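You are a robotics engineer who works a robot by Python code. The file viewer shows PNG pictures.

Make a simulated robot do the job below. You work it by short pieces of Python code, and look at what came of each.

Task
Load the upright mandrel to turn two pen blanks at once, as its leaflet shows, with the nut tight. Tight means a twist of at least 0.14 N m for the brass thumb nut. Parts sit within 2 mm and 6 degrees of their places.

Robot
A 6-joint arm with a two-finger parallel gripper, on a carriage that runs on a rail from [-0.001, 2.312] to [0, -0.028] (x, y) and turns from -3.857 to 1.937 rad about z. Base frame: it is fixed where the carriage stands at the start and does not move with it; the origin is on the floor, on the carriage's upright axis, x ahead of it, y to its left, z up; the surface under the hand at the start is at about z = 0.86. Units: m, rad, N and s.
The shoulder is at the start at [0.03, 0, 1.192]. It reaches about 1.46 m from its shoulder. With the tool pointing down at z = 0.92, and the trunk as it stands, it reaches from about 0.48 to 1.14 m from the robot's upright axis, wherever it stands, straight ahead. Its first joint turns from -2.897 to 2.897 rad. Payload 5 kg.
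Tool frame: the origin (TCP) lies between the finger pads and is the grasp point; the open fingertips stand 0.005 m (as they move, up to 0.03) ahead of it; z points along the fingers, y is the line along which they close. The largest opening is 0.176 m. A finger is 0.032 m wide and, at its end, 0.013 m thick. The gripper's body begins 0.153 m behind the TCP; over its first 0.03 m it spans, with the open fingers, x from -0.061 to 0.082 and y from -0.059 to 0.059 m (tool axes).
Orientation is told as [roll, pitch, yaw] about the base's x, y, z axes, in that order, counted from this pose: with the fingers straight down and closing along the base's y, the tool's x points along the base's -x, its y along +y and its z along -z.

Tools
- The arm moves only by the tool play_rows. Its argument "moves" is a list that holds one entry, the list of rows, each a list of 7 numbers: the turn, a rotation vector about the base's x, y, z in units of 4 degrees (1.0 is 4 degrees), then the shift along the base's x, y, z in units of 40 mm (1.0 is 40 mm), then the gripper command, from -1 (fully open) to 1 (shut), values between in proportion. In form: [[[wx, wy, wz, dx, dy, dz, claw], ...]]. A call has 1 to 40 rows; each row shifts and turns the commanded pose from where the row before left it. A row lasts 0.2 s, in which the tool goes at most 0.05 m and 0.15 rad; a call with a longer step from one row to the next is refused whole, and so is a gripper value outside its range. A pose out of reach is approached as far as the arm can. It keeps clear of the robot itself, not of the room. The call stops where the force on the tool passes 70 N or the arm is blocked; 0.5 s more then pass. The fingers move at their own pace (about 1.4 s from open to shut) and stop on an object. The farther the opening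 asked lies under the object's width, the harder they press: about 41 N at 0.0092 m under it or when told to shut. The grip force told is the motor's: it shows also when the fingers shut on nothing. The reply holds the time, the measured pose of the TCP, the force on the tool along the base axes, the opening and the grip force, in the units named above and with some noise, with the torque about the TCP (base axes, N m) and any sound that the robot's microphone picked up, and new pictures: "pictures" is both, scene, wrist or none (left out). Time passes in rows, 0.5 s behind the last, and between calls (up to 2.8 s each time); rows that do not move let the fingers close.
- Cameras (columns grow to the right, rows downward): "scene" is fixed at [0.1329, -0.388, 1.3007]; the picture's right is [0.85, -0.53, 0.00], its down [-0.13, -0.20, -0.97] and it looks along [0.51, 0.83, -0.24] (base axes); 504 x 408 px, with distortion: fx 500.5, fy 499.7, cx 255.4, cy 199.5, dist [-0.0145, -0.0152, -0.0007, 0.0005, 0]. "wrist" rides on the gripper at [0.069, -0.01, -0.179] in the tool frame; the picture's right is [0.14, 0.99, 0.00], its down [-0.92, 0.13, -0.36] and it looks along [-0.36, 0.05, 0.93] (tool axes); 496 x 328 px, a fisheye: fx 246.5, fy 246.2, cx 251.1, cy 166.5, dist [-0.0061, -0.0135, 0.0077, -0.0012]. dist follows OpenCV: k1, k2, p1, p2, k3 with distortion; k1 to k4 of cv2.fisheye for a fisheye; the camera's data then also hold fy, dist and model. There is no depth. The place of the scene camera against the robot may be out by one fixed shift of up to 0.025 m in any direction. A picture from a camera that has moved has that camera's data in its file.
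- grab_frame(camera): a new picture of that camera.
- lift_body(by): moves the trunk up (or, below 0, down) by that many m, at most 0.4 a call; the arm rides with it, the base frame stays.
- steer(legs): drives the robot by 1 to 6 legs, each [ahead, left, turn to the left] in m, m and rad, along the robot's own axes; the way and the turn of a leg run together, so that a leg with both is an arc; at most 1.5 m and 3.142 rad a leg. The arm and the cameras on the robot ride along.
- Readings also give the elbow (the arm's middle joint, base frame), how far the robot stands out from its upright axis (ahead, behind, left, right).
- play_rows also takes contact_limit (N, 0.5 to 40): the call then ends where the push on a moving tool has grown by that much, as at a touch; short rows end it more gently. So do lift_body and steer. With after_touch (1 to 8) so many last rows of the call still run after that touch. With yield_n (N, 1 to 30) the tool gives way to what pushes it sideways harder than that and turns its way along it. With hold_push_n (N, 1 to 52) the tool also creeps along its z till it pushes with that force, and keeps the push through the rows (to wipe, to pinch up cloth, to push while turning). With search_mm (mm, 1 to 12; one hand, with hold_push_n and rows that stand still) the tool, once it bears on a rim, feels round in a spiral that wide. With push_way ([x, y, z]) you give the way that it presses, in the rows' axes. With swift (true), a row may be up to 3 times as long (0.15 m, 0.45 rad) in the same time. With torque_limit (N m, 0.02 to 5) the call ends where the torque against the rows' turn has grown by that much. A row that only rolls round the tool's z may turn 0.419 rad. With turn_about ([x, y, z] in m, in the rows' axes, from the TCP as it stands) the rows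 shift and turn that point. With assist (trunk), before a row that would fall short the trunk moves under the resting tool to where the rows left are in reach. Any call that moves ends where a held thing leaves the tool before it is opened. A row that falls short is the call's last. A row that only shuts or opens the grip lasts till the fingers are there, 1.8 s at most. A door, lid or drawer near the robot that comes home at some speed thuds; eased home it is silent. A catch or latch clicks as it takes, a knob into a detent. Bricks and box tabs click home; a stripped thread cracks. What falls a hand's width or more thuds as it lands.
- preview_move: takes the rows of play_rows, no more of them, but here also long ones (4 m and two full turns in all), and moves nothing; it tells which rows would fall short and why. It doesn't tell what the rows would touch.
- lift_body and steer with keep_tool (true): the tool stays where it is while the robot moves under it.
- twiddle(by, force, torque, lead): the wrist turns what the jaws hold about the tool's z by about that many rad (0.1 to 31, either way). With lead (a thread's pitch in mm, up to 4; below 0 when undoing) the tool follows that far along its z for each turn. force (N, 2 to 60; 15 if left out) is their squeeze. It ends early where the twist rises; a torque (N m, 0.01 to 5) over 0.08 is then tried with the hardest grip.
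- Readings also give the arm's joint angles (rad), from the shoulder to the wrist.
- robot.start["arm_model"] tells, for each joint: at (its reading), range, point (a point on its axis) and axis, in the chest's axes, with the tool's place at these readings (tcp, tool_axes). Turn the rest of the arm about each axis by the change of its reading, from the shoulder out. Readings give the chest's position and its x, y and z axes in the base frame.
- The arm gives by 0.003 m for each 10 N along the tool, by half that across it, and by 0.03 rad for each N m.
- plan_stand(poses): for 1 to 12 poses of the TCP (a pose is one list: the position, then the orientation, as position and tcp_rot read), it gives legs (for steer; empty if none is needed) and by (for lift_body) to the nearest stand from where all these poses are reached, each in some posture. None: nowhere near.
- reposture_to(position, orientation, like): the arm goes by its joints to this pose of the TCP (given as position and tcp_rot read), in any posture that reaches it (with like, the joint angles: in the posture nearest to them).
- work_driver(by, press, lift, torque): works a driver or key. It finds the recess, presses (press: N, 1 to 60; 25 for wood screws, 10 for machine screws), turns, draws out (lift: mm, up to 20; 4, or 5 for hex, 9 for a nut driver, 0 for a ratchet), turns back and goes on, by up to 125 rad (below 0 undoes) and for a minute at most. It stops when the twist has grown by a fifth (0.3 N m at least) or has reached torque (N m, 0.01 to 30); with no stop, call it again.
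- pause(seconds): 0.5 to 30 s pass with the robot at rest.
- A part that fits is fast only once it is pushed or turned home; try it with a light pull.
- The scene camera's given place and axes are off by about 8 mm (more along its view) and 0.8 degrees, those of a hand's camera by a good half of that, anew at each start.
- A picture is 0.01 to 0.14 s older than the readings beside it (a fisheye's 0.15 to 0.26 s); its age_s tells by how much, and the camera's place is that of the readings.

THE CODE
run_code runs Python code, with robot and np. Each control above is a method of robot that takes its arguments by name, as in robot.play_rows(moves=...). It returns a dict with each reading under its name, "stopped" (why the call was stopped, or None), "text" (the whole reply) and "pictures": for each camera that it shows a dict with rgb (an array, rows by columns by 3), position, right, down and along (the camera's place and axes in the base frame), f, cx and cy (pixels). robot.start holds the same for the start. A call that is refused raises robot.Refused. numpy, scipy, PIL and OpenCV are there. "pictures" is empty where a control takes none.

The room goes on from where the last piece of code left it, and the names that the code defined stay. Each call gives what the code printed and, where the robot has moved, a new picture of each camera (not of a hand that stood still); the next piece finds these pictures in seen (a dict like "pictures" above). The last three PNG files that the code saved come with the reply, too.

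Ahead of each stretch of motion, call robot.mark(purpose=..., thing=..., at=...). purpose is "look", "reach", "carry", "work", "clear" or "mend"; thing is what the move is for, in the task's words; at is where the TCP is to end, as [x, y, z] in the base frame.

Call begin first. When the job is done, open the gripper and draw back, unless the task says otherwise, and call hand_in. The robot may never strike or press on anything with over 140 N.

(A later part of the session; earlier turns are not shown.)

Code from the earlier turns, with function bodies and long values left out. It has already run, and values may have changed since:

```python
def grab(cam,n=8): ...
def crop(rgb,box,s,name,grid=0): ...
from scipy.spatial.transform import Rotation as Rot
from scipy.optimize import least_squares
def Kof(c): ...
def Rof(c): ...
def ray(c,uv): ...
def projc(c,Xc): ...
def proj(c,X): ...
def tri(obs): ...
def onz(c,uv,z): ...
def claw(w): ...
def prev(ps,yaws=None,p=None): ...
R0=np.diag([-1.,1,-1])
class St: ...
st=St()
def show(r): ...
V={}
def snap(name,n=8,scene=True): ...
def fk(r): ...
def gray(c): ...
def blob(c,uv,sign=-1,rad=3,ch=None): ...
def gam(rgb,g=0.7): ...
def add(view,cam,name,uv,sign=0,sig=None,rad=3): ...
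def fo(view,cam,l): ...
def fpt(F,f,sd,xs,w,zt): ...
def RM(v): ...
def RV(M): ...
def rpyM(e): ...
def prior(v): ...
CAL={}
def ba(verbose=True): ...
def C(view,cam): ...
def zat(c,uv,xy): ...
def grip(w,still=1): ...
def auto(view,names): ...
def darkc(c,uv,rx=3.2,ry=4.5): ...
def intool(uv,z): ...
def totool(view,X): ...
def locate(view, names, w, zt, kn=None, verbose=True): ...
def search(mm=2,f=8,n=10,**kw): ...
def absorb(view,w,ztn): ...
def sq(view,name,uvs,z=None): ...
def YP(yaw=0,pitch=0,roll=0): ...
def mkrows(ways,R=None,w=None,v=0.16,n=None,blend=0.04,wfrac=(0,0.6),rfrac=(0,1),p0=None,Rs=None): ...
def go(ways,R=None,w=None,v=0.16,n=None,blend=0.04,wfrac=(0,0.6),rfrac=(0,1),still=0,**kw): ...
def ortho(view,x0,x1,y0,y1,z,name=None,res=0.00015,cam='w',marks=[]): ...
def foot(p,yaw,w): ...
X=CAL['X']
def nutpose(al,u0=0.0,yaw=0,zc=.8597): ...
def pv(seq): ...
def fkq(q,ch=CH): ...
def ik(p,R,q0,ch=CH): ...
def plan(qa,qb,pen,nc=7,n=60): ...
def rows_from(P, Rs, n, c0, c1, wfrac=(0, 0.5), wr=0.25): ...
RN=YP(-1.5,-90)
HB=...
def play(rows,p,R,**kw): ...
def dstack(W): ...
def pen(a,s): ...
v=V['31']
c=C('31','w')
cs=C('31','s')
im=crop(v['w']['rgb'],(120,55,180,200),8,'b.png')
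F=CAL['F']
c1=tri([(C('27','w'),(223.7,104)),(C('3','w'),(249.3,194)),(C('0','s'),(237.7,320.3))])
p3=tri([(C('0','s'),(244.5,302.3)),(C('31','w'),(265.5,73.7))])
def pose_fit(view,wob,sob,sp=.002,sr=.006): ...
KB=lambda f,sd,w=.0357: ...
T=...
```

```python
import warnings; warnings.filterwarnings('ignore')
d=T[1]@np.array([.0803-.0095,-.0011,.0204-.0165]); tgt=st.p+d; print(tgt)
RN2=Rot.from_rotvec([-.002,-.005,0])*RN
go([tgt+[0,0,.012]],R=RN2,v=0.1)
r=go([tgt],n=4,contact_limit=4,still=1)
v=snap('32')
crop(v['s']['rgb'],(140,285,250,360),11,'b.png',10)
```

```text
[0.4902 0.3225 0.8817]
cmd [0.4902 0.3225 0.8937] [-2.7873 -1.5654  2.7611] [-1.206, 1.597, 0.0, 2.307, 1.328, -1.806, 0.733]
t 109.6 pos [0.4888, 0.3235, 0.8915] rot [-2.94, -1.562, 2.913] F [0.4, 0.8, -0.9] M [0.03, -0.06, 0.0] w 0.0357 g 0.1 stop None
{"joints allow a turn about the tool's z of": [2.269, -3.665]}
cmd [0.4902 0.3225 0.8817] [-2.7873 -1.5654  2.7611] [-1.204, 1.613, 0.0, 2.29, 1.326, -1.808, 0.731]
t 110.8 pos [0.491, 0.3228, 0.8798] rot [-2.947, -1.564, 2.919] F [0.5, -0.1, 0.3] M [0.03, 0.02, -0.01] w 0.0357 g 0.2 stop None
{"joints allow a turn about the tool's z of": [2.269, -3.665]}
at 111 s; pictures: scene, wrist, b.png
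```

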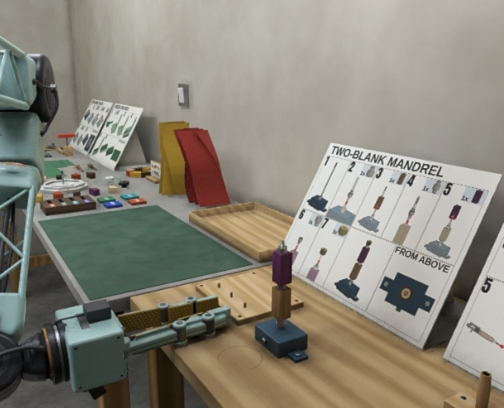

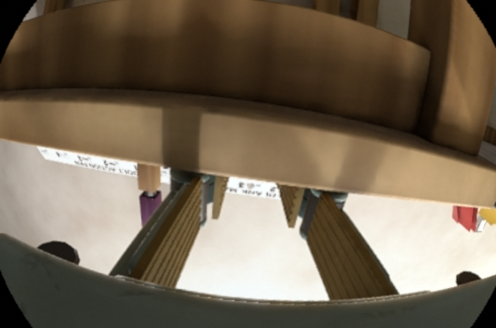

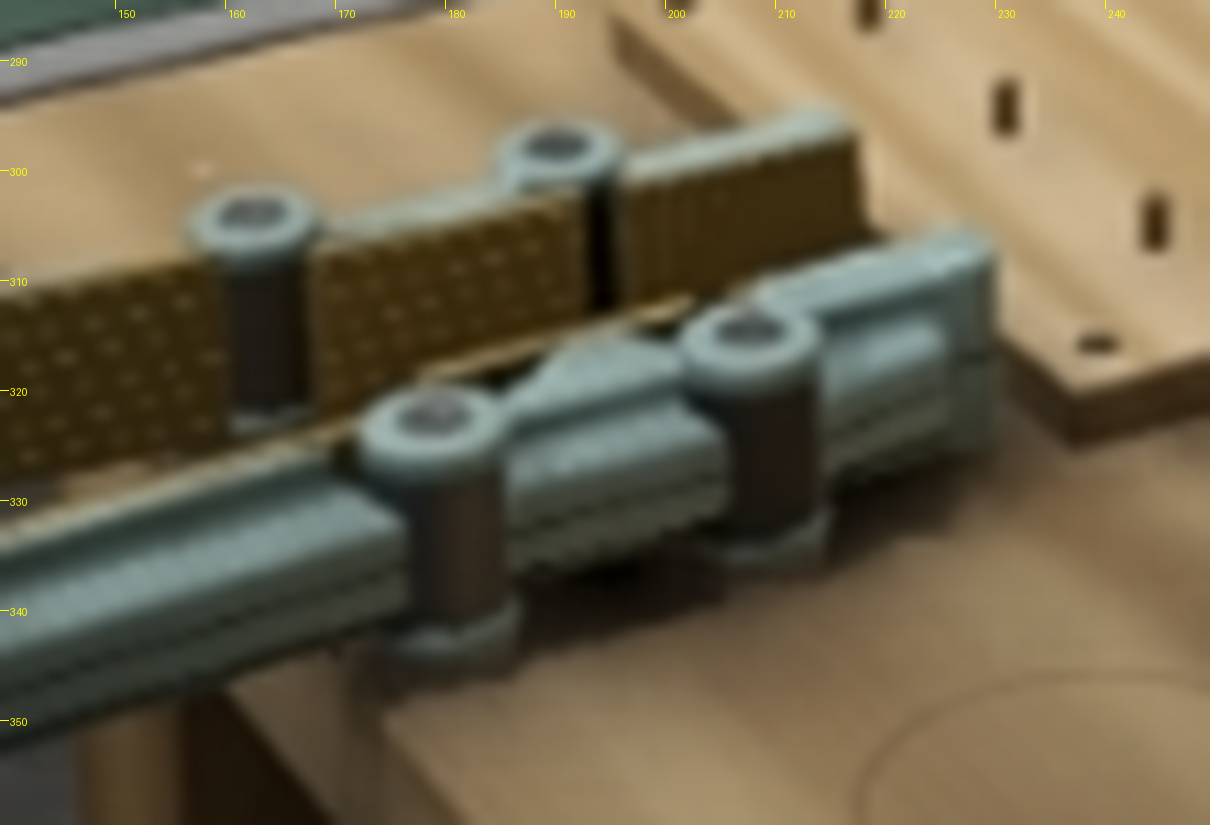

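```python
T=pose_fit('32',[],[(KB(f,sd),u,.3) for f,sd,u in [('K1',-1,(207.6,314.4)),('K2',-1,(178.9,322.4)),('K1',1,(190,297.7)),('K2',1,(162.4,303.8))]],sp=.0015,sr=.004)
print(T[0],T[0]-st.p,T[1].T,totool('32',(.5037,.323,.868)))
```

```text
d [-0.0021  0.0001 -0.0013  0.0003 -0.0007  0.0015] res [-0.1  0.1 -0.3 -0.4  0.6 -0.3  0.3  0.2]
[0.4882 0.3225 0.879 ] [-0.0019 -0.     -0.0027] [[ 0.0078 -0.0015 -1.    ]
 [ 0.0263  0.9997 -0.0013]
 [ 0.9996 -0.0263  0.0078]] [0.0111 0.0009 0.0154]
at 111 s; pictures: none, as the robot has not moved
```

```python
r=go([st.p+[-.0005,.0004,-.002]],R=Rot.from_rotvec([0,.007,0])*st.R,n=2,contact_limit=4)
grip(0)
v=snap('33')
crop(v['s']['rgb'],(140,285,250,360),11,'b.png',10)
```

```text
cmd [0.4897 0.3229 0.8797] [-0.8116 -1.568   0.7854] [-1.208, 1.613, 0.0, 2.29, 1.323, -1.801, 0.735]
t 111.6 pos [0.4889, 0.3234, 0.8796] rot [1.798, -1.569, -1.824] F [-0.1, 0.1, 0.7] M [0.0, 0.04, -0.02] w 0.0357 g 0.1 stop None
{"joints allow a turn about the tool's z of": [2.269, -3.665]}
t 112.5 pos [0.489, 0.3233, 0.8794] rot [1.424, -1.568, -1.452] F [0.3, -0.5, 0.6] M [-0.03, 0.0, 0.01] w 0.0192 g 40.8 stop None
{'mean force': [0.2, -0.01, -0.11], "joints allow a turn about the tool's z of": [2.269, -3.665]}
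at 113 s; pictures: scene, wrist, b.png
```

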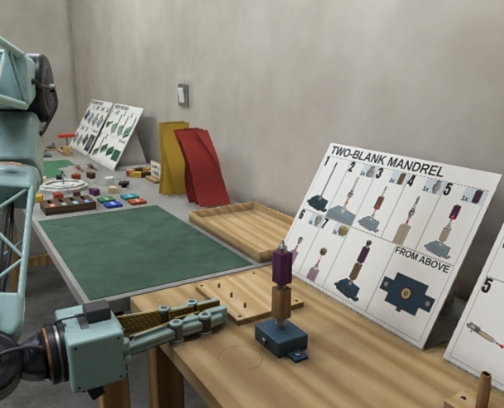

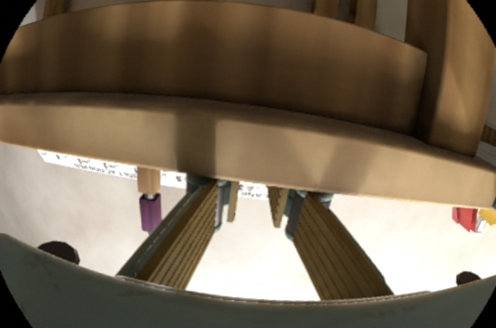

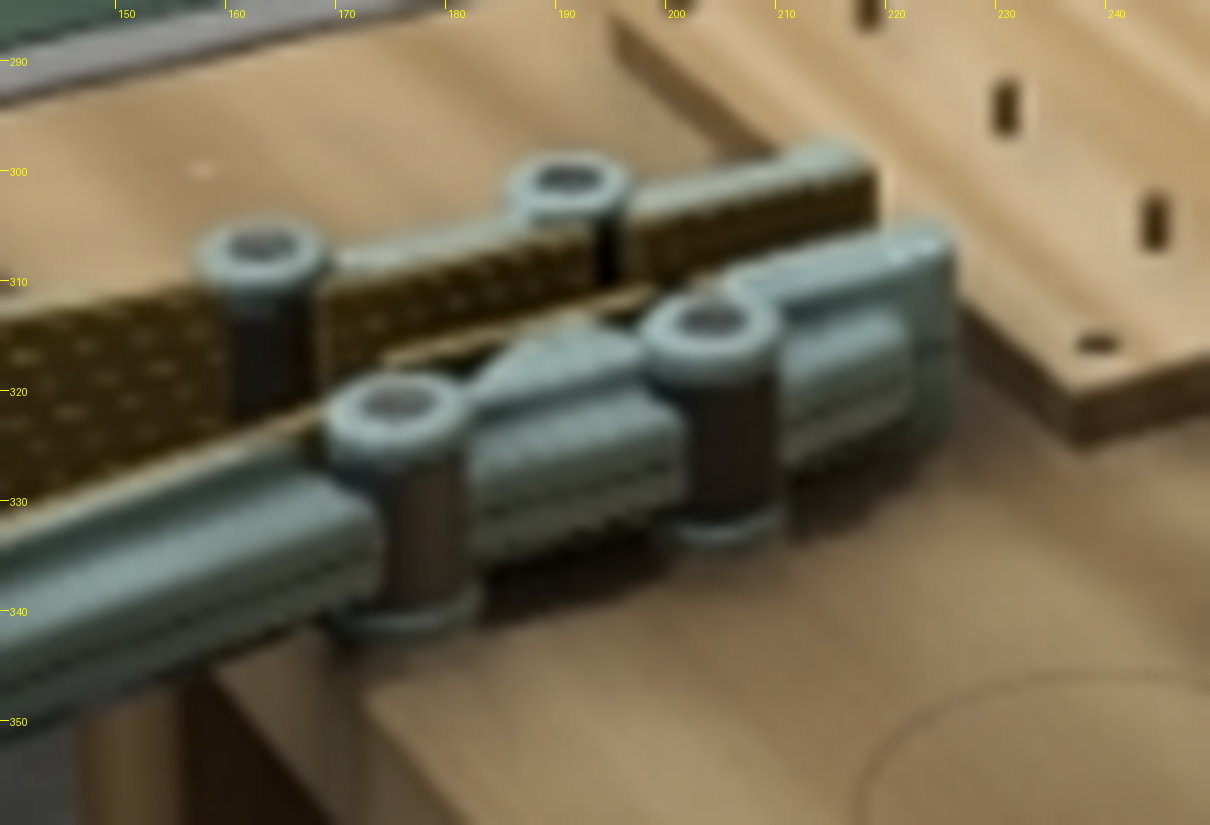

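```python
T=pose_fit('33',[],[(np.array(fpt(CAL['F'],f,sd,1,.0192,.0287))*[-1,1,1],u,.3) for f,sd,u in [('K1',-1,(204,313.5)),('K2',-1,(175.4,321.1)),('K1',1,(191,300.7)),('K2',1,(163.2,306.9))]],sp=.0015,sr=.004)
print(T[0],T[1].T,totool('33',(.5037,.323,.868)))
YA=50; PR=np.array([.5578+.01*np.cos(np.radians(YA)),.2036+.01*np.sin(np.radians(YA)),1.071])
pU=st.p+[0,0,.05]; pB=PR+[0,0,.017]
qa2,_,_=ik(pU,st.R,st.r['joint angles']); qb2,e,ok=ik(pB,YP(YA),[-.37,.57,0,2.28,0,.29,-.5]); print(qa2,qb2,ok)
def pen(a,s):
    p,R,_=a; W=p+HB@R.T
    return np.array([max(.022-dstack(W),0)*60,max(pU[2]-p[2],0)*20,max(p[0]-.59,0)*20,max(.04-np.hypot(np.maximum(.407-W[:,0],0),np.maximum(W[:,2]-.87,0)).min(),0)*30])
Qp=plan(qa2,qb2,pen)
m1=m2=9
for a in Qp:
    p,R,_=fkq(a); W=p+HB@R.T
    m1=min(m1,np.hypot(np.maximum(.407-W[:,0],0),np.maximum(W[:,2]-.88,0)).min()); m2=min(m2,dstack(W))
print('clear',m1,m2)
for a in Qp[::6]: p,R,J=fkq(a); print(a.round(2),p.round(3),R[:,2].round(2))
P=[st.p]+[fkq(a)[0] for a in Qp]+[PR]; Rs=[st.R]+[Rot.from_matrix(fkq(a)[1]@R0.T) for a in Qp]+[YP(YA)]
rowsB=rows_from(P,Rs,28,1,1)+[[0,0,0,0,0,0,1.]]*2; A=np.array(rowsB); print(np.linalg.norm(A[:,:3],axis=1).max()*4)
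assert m1>.02 and m2>.015
robot.mark(purpose='carry',thing='brass thumb nut',at=[float(PR[0]),float(PR[1]),1.057])
play(rowsB,PR,YP(YA))
v=snap('34'); c=C('34','w'); print({n:proj(c,X[n]).round() for n in X})
crop(v['w']['rgb'],(0,0,496,328),3,'a.png',20)
crop(v['w']['rgb'],(225,105,295,175),14,'b.png',5)
crop(v['s']['rgb'],(250,165,320,275),10,'c.png',5)
```

```text
d [-0.002  -0.0001 -0.0023 -0.0015 -0.0011 -0.0011] res [ 0.7  0.4  0.5  0.2 -0.2 -0.5 -0.7 -0.6]
[0.4867 0.3226 0.8772] [[ 0.001   0.0004 -1.    ]
 [ 0.0281  0.9996  0.0005]
 [ 0.9996 -0.0281  0.001 ]] [0.0092 0.0009 0.0169]
[-1.2041  1.5358  0.      2.3741  1.3199 -1.8035  0.7364] [-0.3773  0.5534  0.      2.2559 -0.0001  0.3322 -0.4953] True
clear 0.032326651004354834 0.021657140652684096
[-1.2   1.54  0.    2.37  1.32 -1.8   0.74] [0.49  0.323 0.93 ] [ 1.   -0.03 -0.  ]
[-1.16  1.38  0.    2.44  1.19 -1.6   0.65] [0.508 0.321 0.936] [ 0.97 -0.09 -0.21]
[-1.08  1.23  0.    2.48  1.06 -1.4   0.54] [0.524 0.319 0.943] [ 0.91 -0.13 -0.4 ]
[-0.97  1.08  0.    2.51  0.9  -1.19  0.39] [0.54  0.315 0.951] [ 0.8  -0.12 -0.58]
[-0.84  0.94  0.    2.52  0.73 -0.97  0.21] [0.554 0.31  0.965] [ 0.68 -0.06 -0.73]
[-0.71  0.82  0.    2.52  0.53 -0.77  0.  ] [0.564 0.304 0.987] [ 0.57  0.02 -0.82]
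[-0.6   0.73  0.    2.5   0.33 -0.57 -0.19] [0.569 0.296 1.011] [ 0.46  0.1  -0.88]
[-0.51  0.65  0.    2.47  0.16 -0.37 -0.35] [0.571 0.281 1.037] [ 0.36  0.14 -0.92]
[-0.46  0.58  0.    2.42  0.04 -0.15 -0.44] [0.571 0.263 1.063] [ 0.26  0.12 -0.96]
[-0.42  0.54  0.    2.34 -0.    0.1  -0.48] [0.569 0.239 1.084] [ 0.15  0.06 -0.99]
5.815386981505701
cmd [0.5642 0.2113 1.071 ] [-0.375, 0.581, 0.0, 2.267, 0.003, 0.29, -0.497]
t 118.6 pos [0.5638, 0.2105, 1.0694] rot [0.001, -0.005, 0.869] F [0.7, 0.0, 0.6] M [0.02, -0.02, 0.02] w 0.0192 g 40.9 stop None
{'mean force': [0.07, 0.0, -0.74], "joints allow a turn about the tool's z of": [3.491, -2.443]}
{'b1': array([322., 130.]), 'purple': array([343., 207.]), 'b3': array([290., 176.]), 'brown': array([265., 210.]), 'b2': array([271., 259.]), 'rod': array([256., 137.]), 'collar': array([254., 113.]), 's1': array([295., 154.]), 's2': array([276., 245.]), 's3': array([234., 188.]), 's4': array([331., 217.]), 'boltA': array([238.,  85.]), 'boltB': array([269., 134.]), 'd2': array([368., 193.]), 'sB': array([115.,  19.]), 'knot': array([189.,  10.]), 'd1': array([369., 167.])}
at 119 s; pictures: scene, wrist, a.png, b.png, c.png
```

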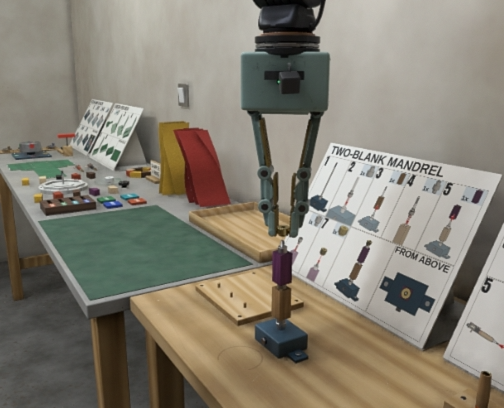

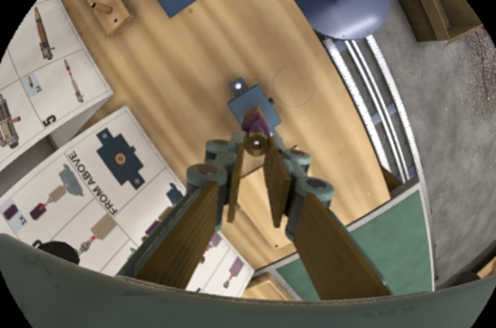

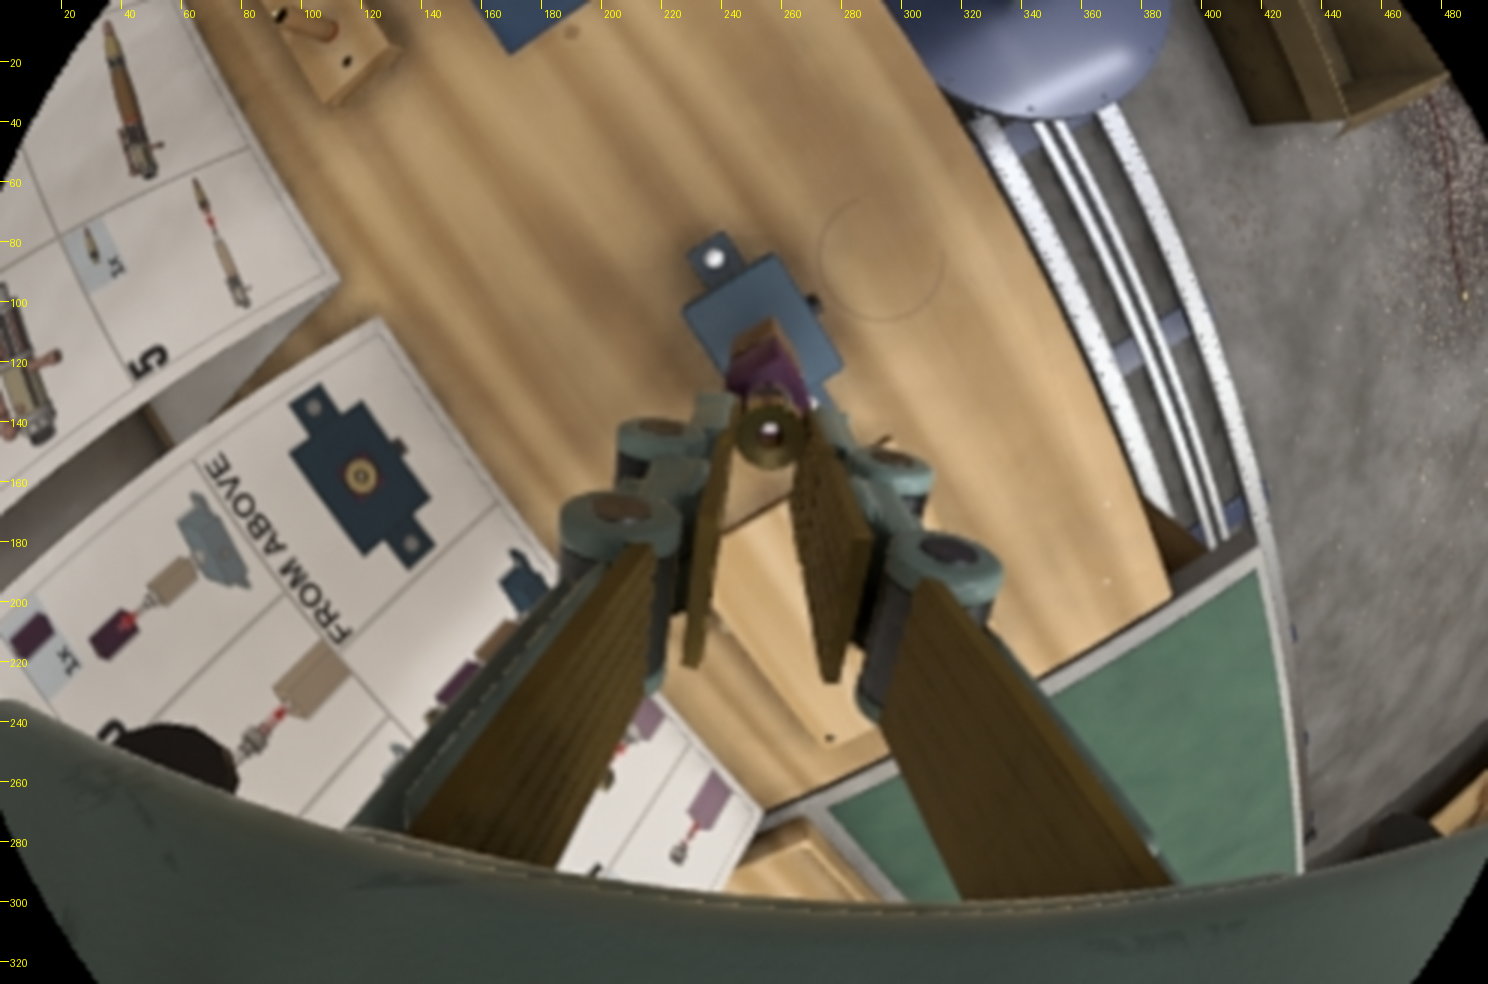

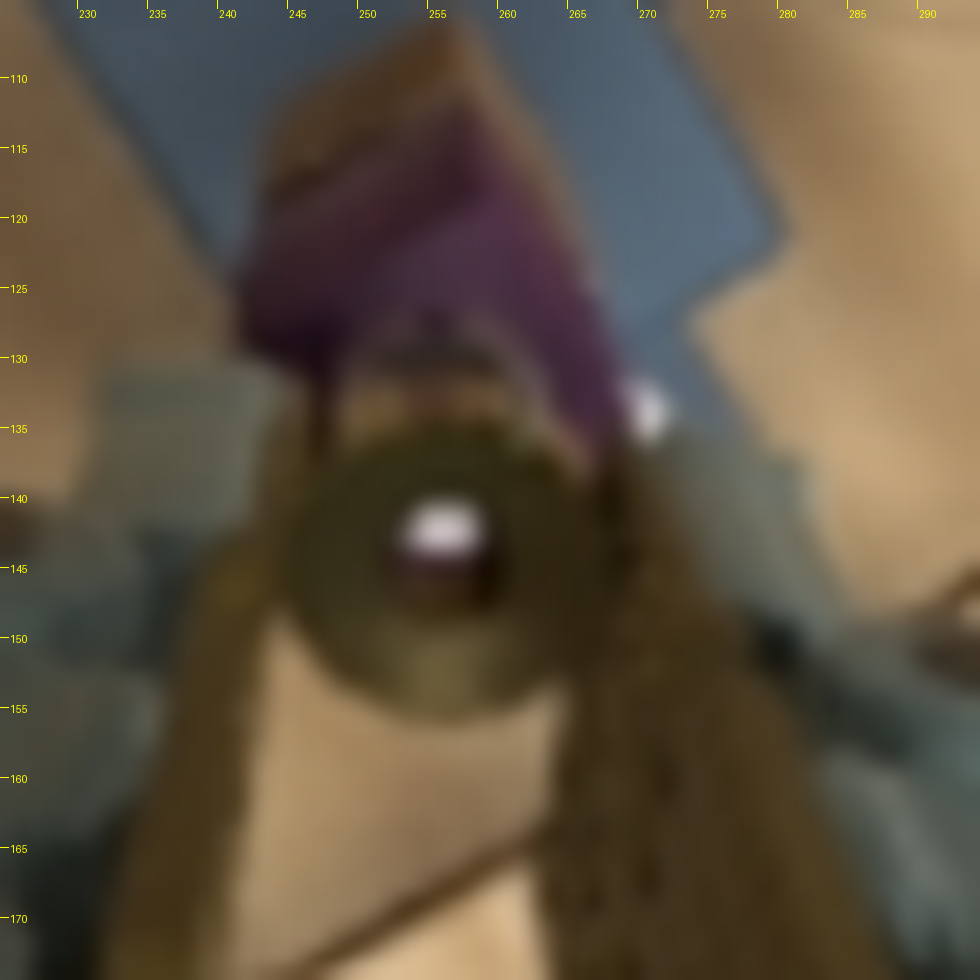

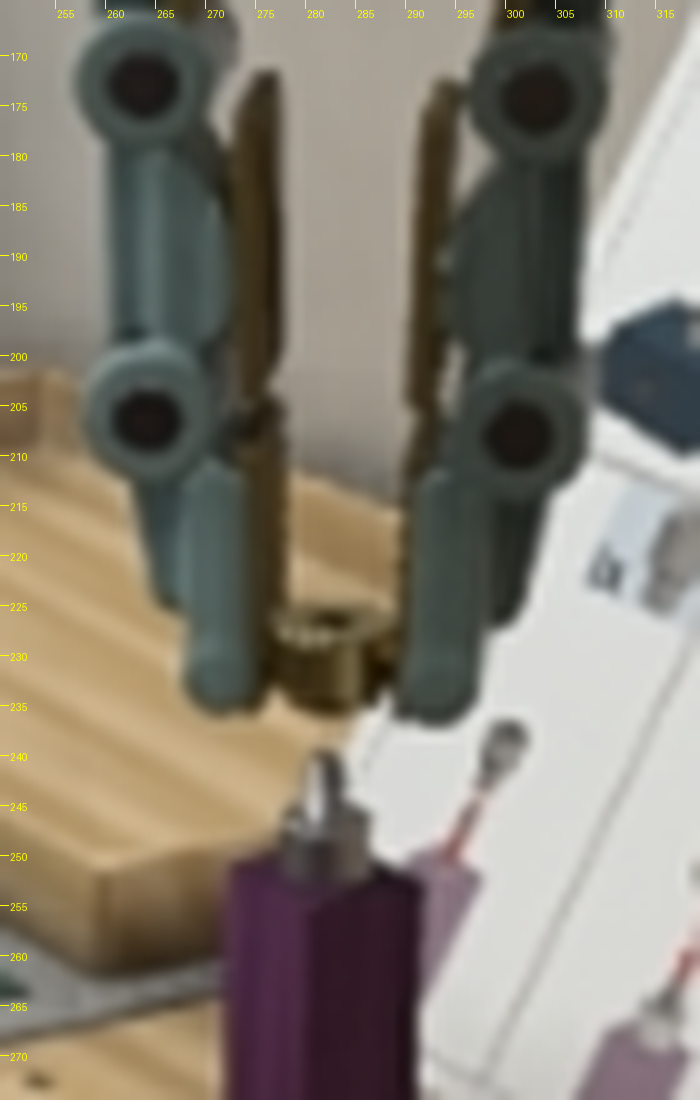

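```python
T=locate('34',['s2','boltA','d1','d2','knot','sB'],.0192,.0287)
cs=C('34','s'); zt=zat(cs,(282.4,226.5),X['rod'][:2]); print('nut top world',zt,totool('34',zt))
u=X['rod'][:2]-cs['position'][:2]; u/=np.linalg.norm(u)
zb=zat(cs,(282.4,236),X['rod'][:2]-u*.007); print('nut bottom',zb,totool('34',zb))
print('nut top in tool',intool((256.1,145.2),.0165))
```

```text
34 T [0.5638 0.2095 1.07  ] minus cmd [-0.0004 -0.0018 -0.001 ] [ 0.0007 -0.0028  0.8693] rms 0.91 rod in tool [0.0083 0.0006 0.0383]
nut top world [0.5579 0.2037 1.0538] [0.0083 0.0008 0.0162]
nut bottom [0.5541 0.1978 1.0413] [ 0.0153 -0.0001  0.0287]
nut top in tool [ 0.0082 -0.0002  0.0165]
at 119 s; pictures: none, as the robot has not moved
```

```python
d=T[1]@np.array([0.0001,.0007,0]); p=st.p+d
st.R=Rot.from_euler('xyz',[0,-.002,np.radians(50)])
r=go([(p[0],p[1],1.068),(p[0],p[1],1.051)],R=YP(50),n=9,blend=.001,contact_limit=4)
v=snap('35'); T=locate('35',['s2','boltA','d1','d2','knot','sB'],.0192,.0287)
crop(v['w']['rgb'],(235,120,280,165),20,'b.png',5)
crop(v['s']['rgb'],(260,215,305,265),18,'c.png',5)
```

```text
cmd [0.5636 0.2116 1.0627] [-0.     -0.0012  0.8727] [-0.379, 0.593, 0.0, 2.267, 0.002, 0.278, -0.492]
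t 120.2 pos [0.5636, 0.2124, 1.0627] rot [0.001, -0.003, 0.869] F [-0.6, -0.3, -0.3] M [-0.01, 0.03, -0.03] w 0.0192 g 40.7 stop stopped in row 6: the force on the tool changed by as much as was asked; the commanded pose now lies on the row's line, as far along as the tool got
{"joints allow a turn about the tool's z of": [3.491, -2.443], 'stopped in row 6': "the force on the tool changed by as much as was asked; the commanded pose now lies on the row's line, as far along as the tool got"}
35 T [0.5639 0.2118 1.0623] minus cmd [ 0.0003  0.0002 -0.0004] [-0.0011 -0.0024  0.8692] rms 0.82 rod in tool [ 0.0101 -0.0008  0.0305]
at 120 s; pictures: scene, wrist, b.png, c.png
```

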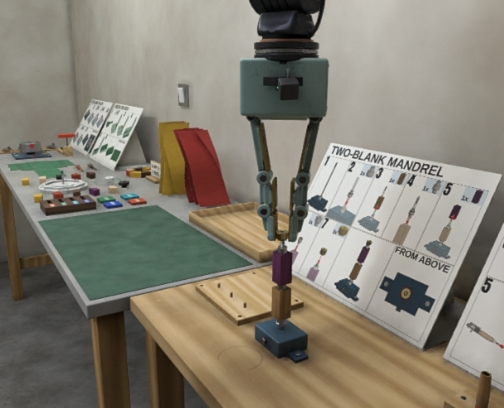

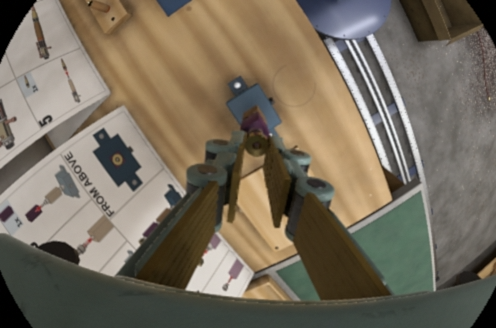

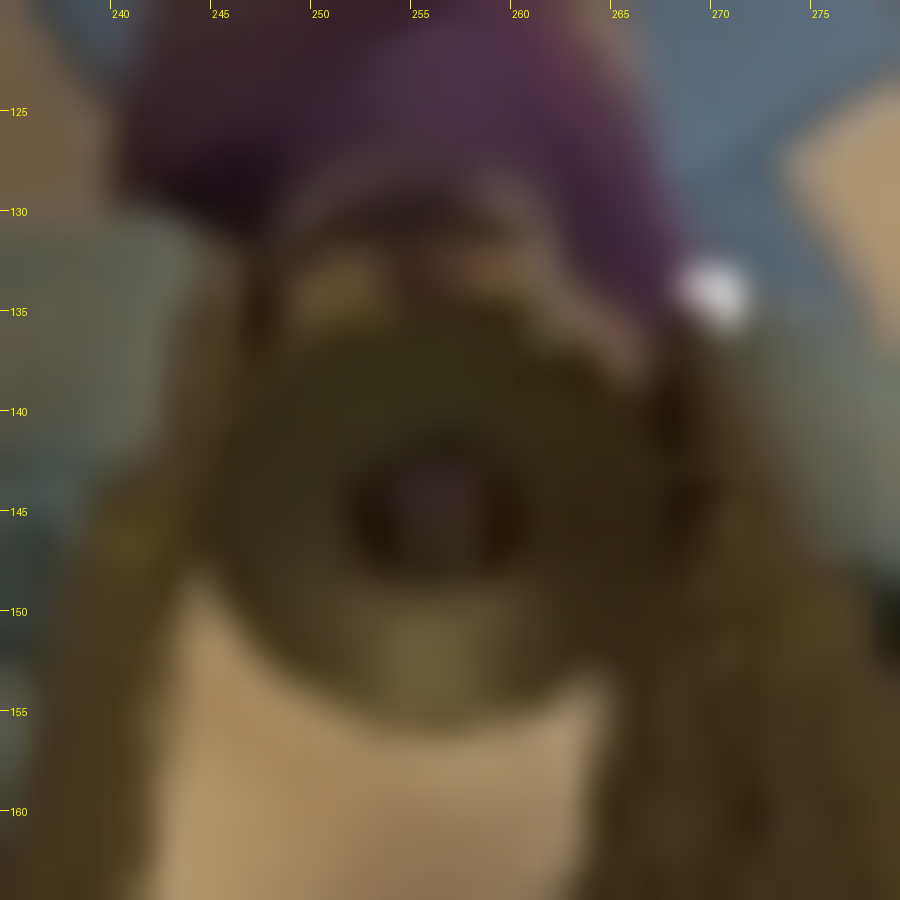

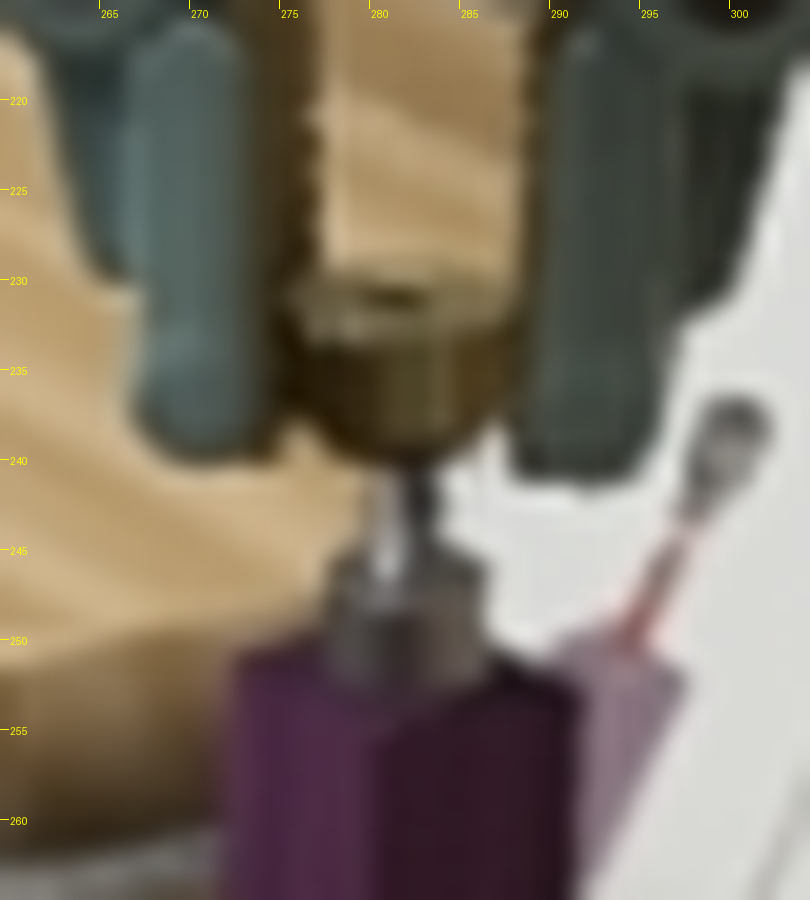

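```python
d=T[1]@np.array([0.0017,-.0005,0]); p=st.p+d
r=go([(p[0],p[1],1.063)],n=2,still=1)
v=snap('36'); T=locate('36',['s2','boltA','d1','d2','knot','sB'],.0192,.0287)
e=totool('36',X['rod'])[:2]-[.0082,-.0002]; print(e)
if np.linalg.norm(e)<.0009:
    p=st.p+T[1]@np.r_[e*.6,0]
    r=go([(p[0],p[1],1.0626),(p[0],p[1],1.052)],n=6,blend=.0003,contact_limit=5)
    v=snap('37'); T=locate('37',['s2','boltA','d1','d2','knot','sB'],.0192,.0287)
crop(v['w']['rgb'],(235,120,280,165),20,'b.png',5)
crop(v['s']['rgb'],(260,215,305,265),18,'c.png',5)
```

```text
cmd [0.5629 0.21   1.063 ] [-0.     -0.0012  0.8727] [-0.377, 0.593, 0.0, 2.271, 0.005, 0.274, -0.497]
t 120.9 pos [0.5634, 0.2107, 1.0623] rot [0.001, -0.005, 0.869] F [0.0, -0.3, -0.4] M [-0.01, 0.02, 0.0] w 0.0192 g 40.5 stop None
{"joints allow a turn about the tool's z of": [3.491, -2.443]}
36 T [0.5632 0.2107 1.062 ] minus cmd [ 0.0003  0.0007 -0.001 ] [ 0.0012 -0.0041  0.8693] rms 0.65 rod in tool [ 0.0089 -0.0007  0.0302]
[ 0.0007 -0.0005]
cmd [0.5629 0.2095 1.0614] [-0.     -0.0012  0.8727] [-0.372, 0.593, 0.0, 2.274, 0.01, 0.269, -0.506]
t 122.2 pos [0.5632, 0.2093, 1.0614] rot [0.001, -0.006, 0.869] F [0.7, 2.2, 2.5] M [0.1, -0.02, 0.04] w 0.0192 g 40.5 stop stopped in row 4: the force on the tool changed by as much as was asked; the commanded pose now lies on the row's line, as far along as the tool got
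{"joints allow a turn about the tool's z of": [3.491, -2.443], 'stopped in row 4': "the force on the tool changed by as much as was asked; the commanded pose now lies on the row's line, as far along as the tool got"}
37 T [0.5628 0.2086 1.0612] minus cmd [-0.0001 -0.001  -0.0002] [ 0.001  -0.005   0.8694] rms 0.81 rod in tool [0.007  0.0004 0.0294]
at 122 s; pictures: scene, wrist, b.png, c.png
```

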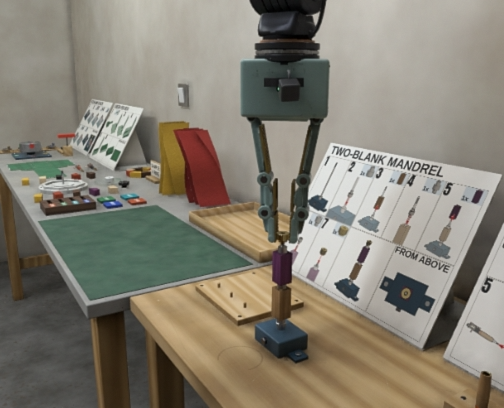

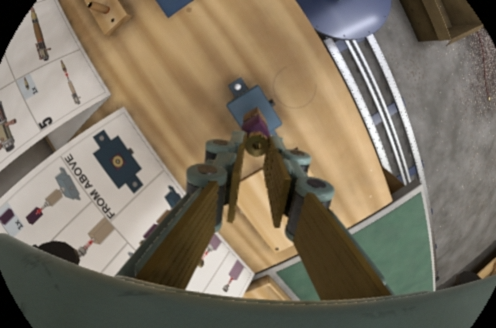

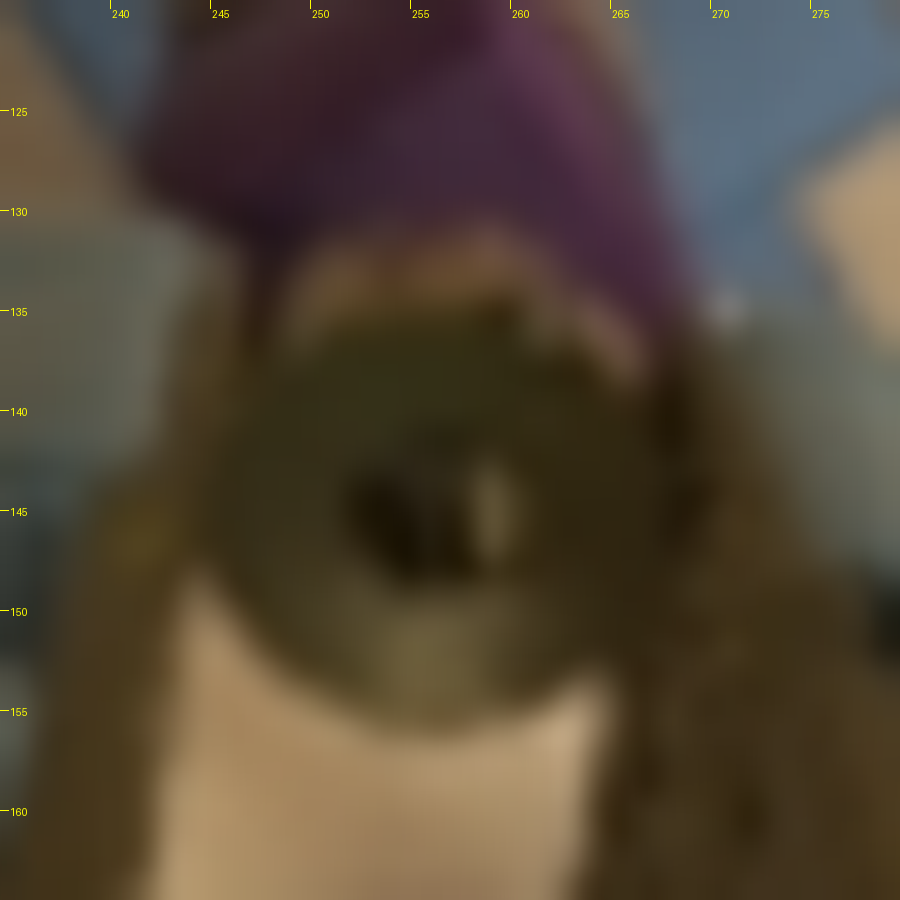

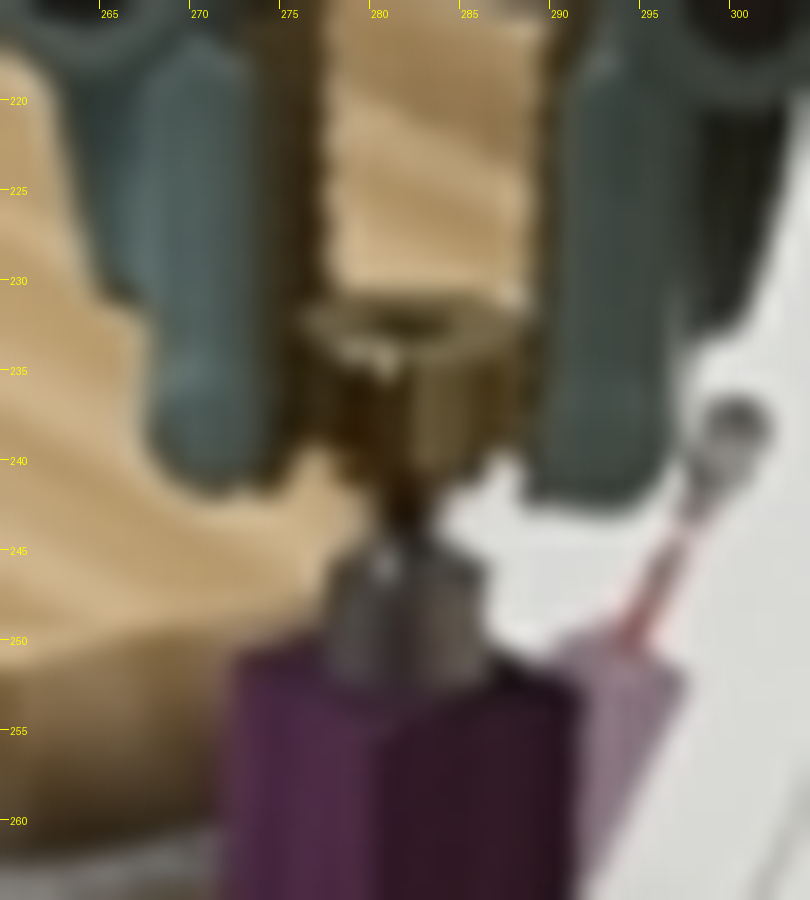

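```python
p=st.p+[.0001,.0007,0]
r=go([(p[0],p[1],1.0612),(p[0],p[1],1.052)],n=6,blend=.0003,contact_limit=7)
v=snap('38'); T=locate('38',['s2','boltA','d1','d2','knot','sB'],.0192,.0287)
crop(gam(v['w']['rgb']),(235,120,280,165),20,'b.png',5)
crop(v['s']['rgb'],(260,215,305,265),18,'c.png',5)
```

```text
cmd [0.563  0.2102 1.0581] [-0.     -0.0012  0.8727] [-0.375, 0.6, 0.0, 2.272, 0.007, 0.269, -0.501]
t 123.6 pos [0.5639, 0.2106, 1.0581] rot [0.002, -0.003, 0.869] F [-0.5, 1.1, 0.3] M [0.03, 0.04, -0.02] w 0.0192 g 40.2 stop stopped in row 5: the force on the tool changed by as much as was asked; the commanded pose now lies on the row's line, as far along as the tool got
{"joints allow a turn about the tool's z of": [3.491, -2.443], 'stopped in row 5': "the force on the tool changed by as much as was asked; the commanded pose now lies on the row's line, as far along as the tool got"}
38 T [0.5632 0.2097 1.0578] minus cmd [ 0.0002 -0.0005 -0.0003] [ 0.0012 -0.0019  0.8691] rms 0.77 rod in tool [ 0.0081 -0.      0.026 ]
at 124 s; pictures: scene, wrist, b.png, c.png
```

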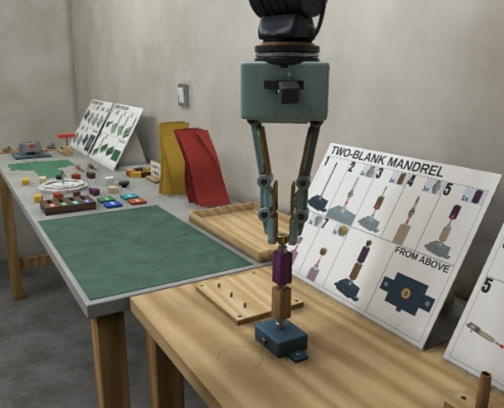

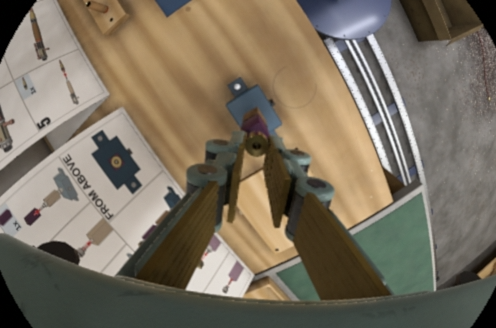

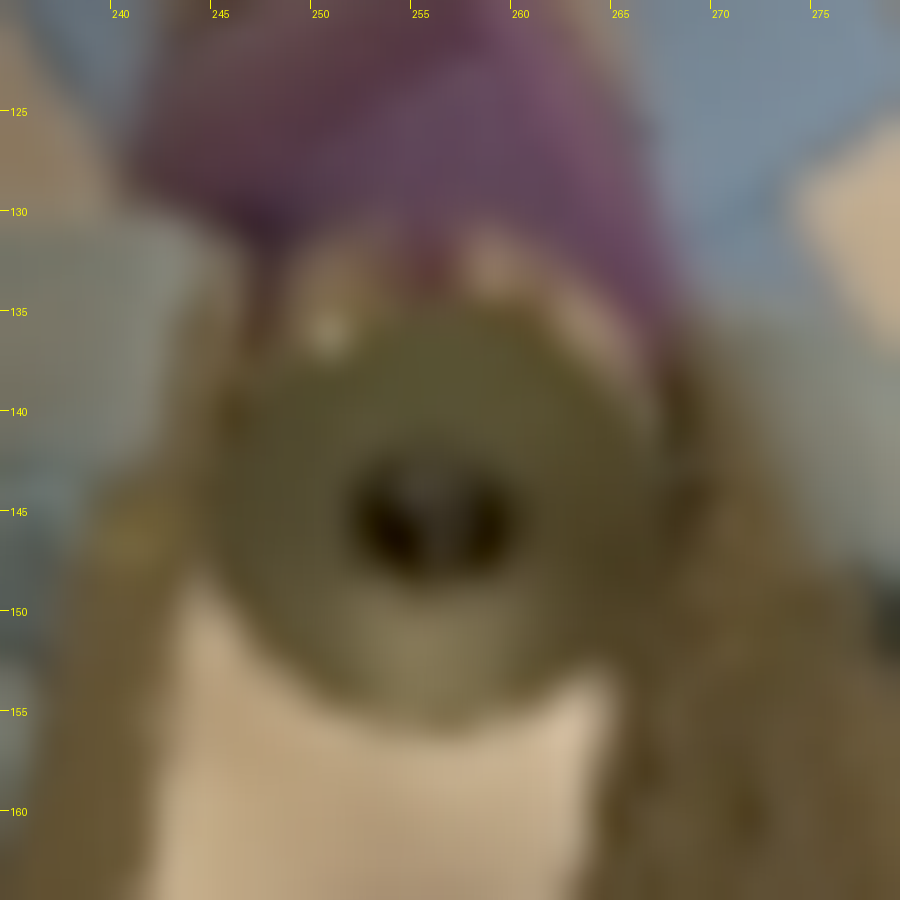

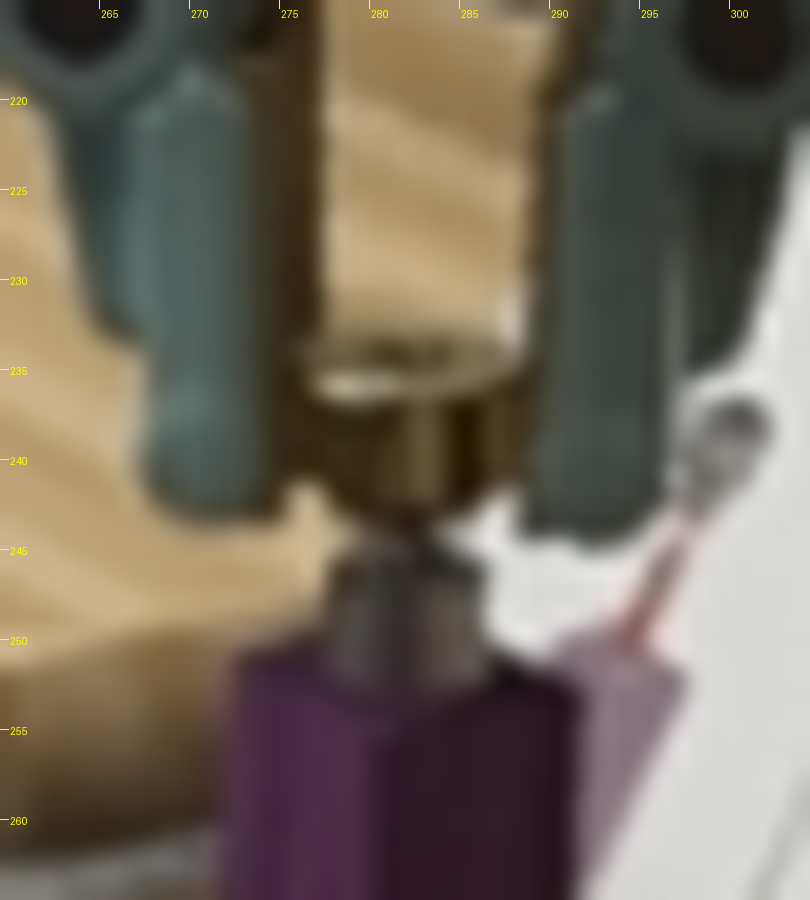

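```python
off=T[1]@np.array([.0082,-.0001,0]); ang=[3,6]+[8]*20+[6,3]; tot=sum(ang)
pe=st.p+off-YP(-tot).apply(off)
robot.mark(purpose='work',thing='brass thumb nut',at=[float(a) for a in pe])
rows=[[0,0,-a/4,0,0,0,1.] for a in ang]
r=robot.play_rows(moves=[rows],turn_about=[float(off[0]),float(off[1]),0.],hold_push_n=4,torque_limit=0.25); st.r=r; show(r); print(r['joint angles'])
st.p=np.array([pe[0],pe[1],r['position'][2]]); st.R=YP(np.degrees(r['tcp_rot'][2]))
v=snap('39'); c=C('39','w'); print({n:proj(c,X[n]).round() for n in X})
crop(v['w']['rgb'],(0,0,496,328),3,'a.png',20)
crop(gam(v['w']['rgb']),(225,100,285,165),15,'b.png',5)
crop(v['s']['rgb'],(250,195,315,335),9,'c.png',5)
```

```text
t 128.7 pos [0.5522, 0.1981, 1.0574] rot [-0.001, 0.009, -2.235] F [0.1, -2.1, 4.6] M [-0.06, 0.01, -0.03] w 0.0192 g 40.2 stop None
{"joints allow a turn about the tool's z of": [0.349, -5.585]}
[-0.358, 0.593, 0.0, 2.307, 0.019, 0.234, 2.573]
{'b1': array([181.,  93.]), 'purple': array([149.,  12.]), 'b3': array([214.,  42.]), 'brown': array([245.,   8.]), 'b2': array([237., -65.]), 'rod': array([257., 142.]), 'collar': array([254., 117.]), 's1': array([210.,  66.]), 's2': array([230., -48.]), 's3': array([281.,  26.]), 's4': array([162.,  -9.]), 'boltA': array([269., 138.]), 'boltB': array([238.,  86.]), 'd2': array([120.,  24.]), 'sB': array([370., 213.]), 'knot': array([305., 208.]), 'd1': array([125.,  54.])}
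at 129 s; pictures: scene, wrist, a.png, b.png, c.png
```

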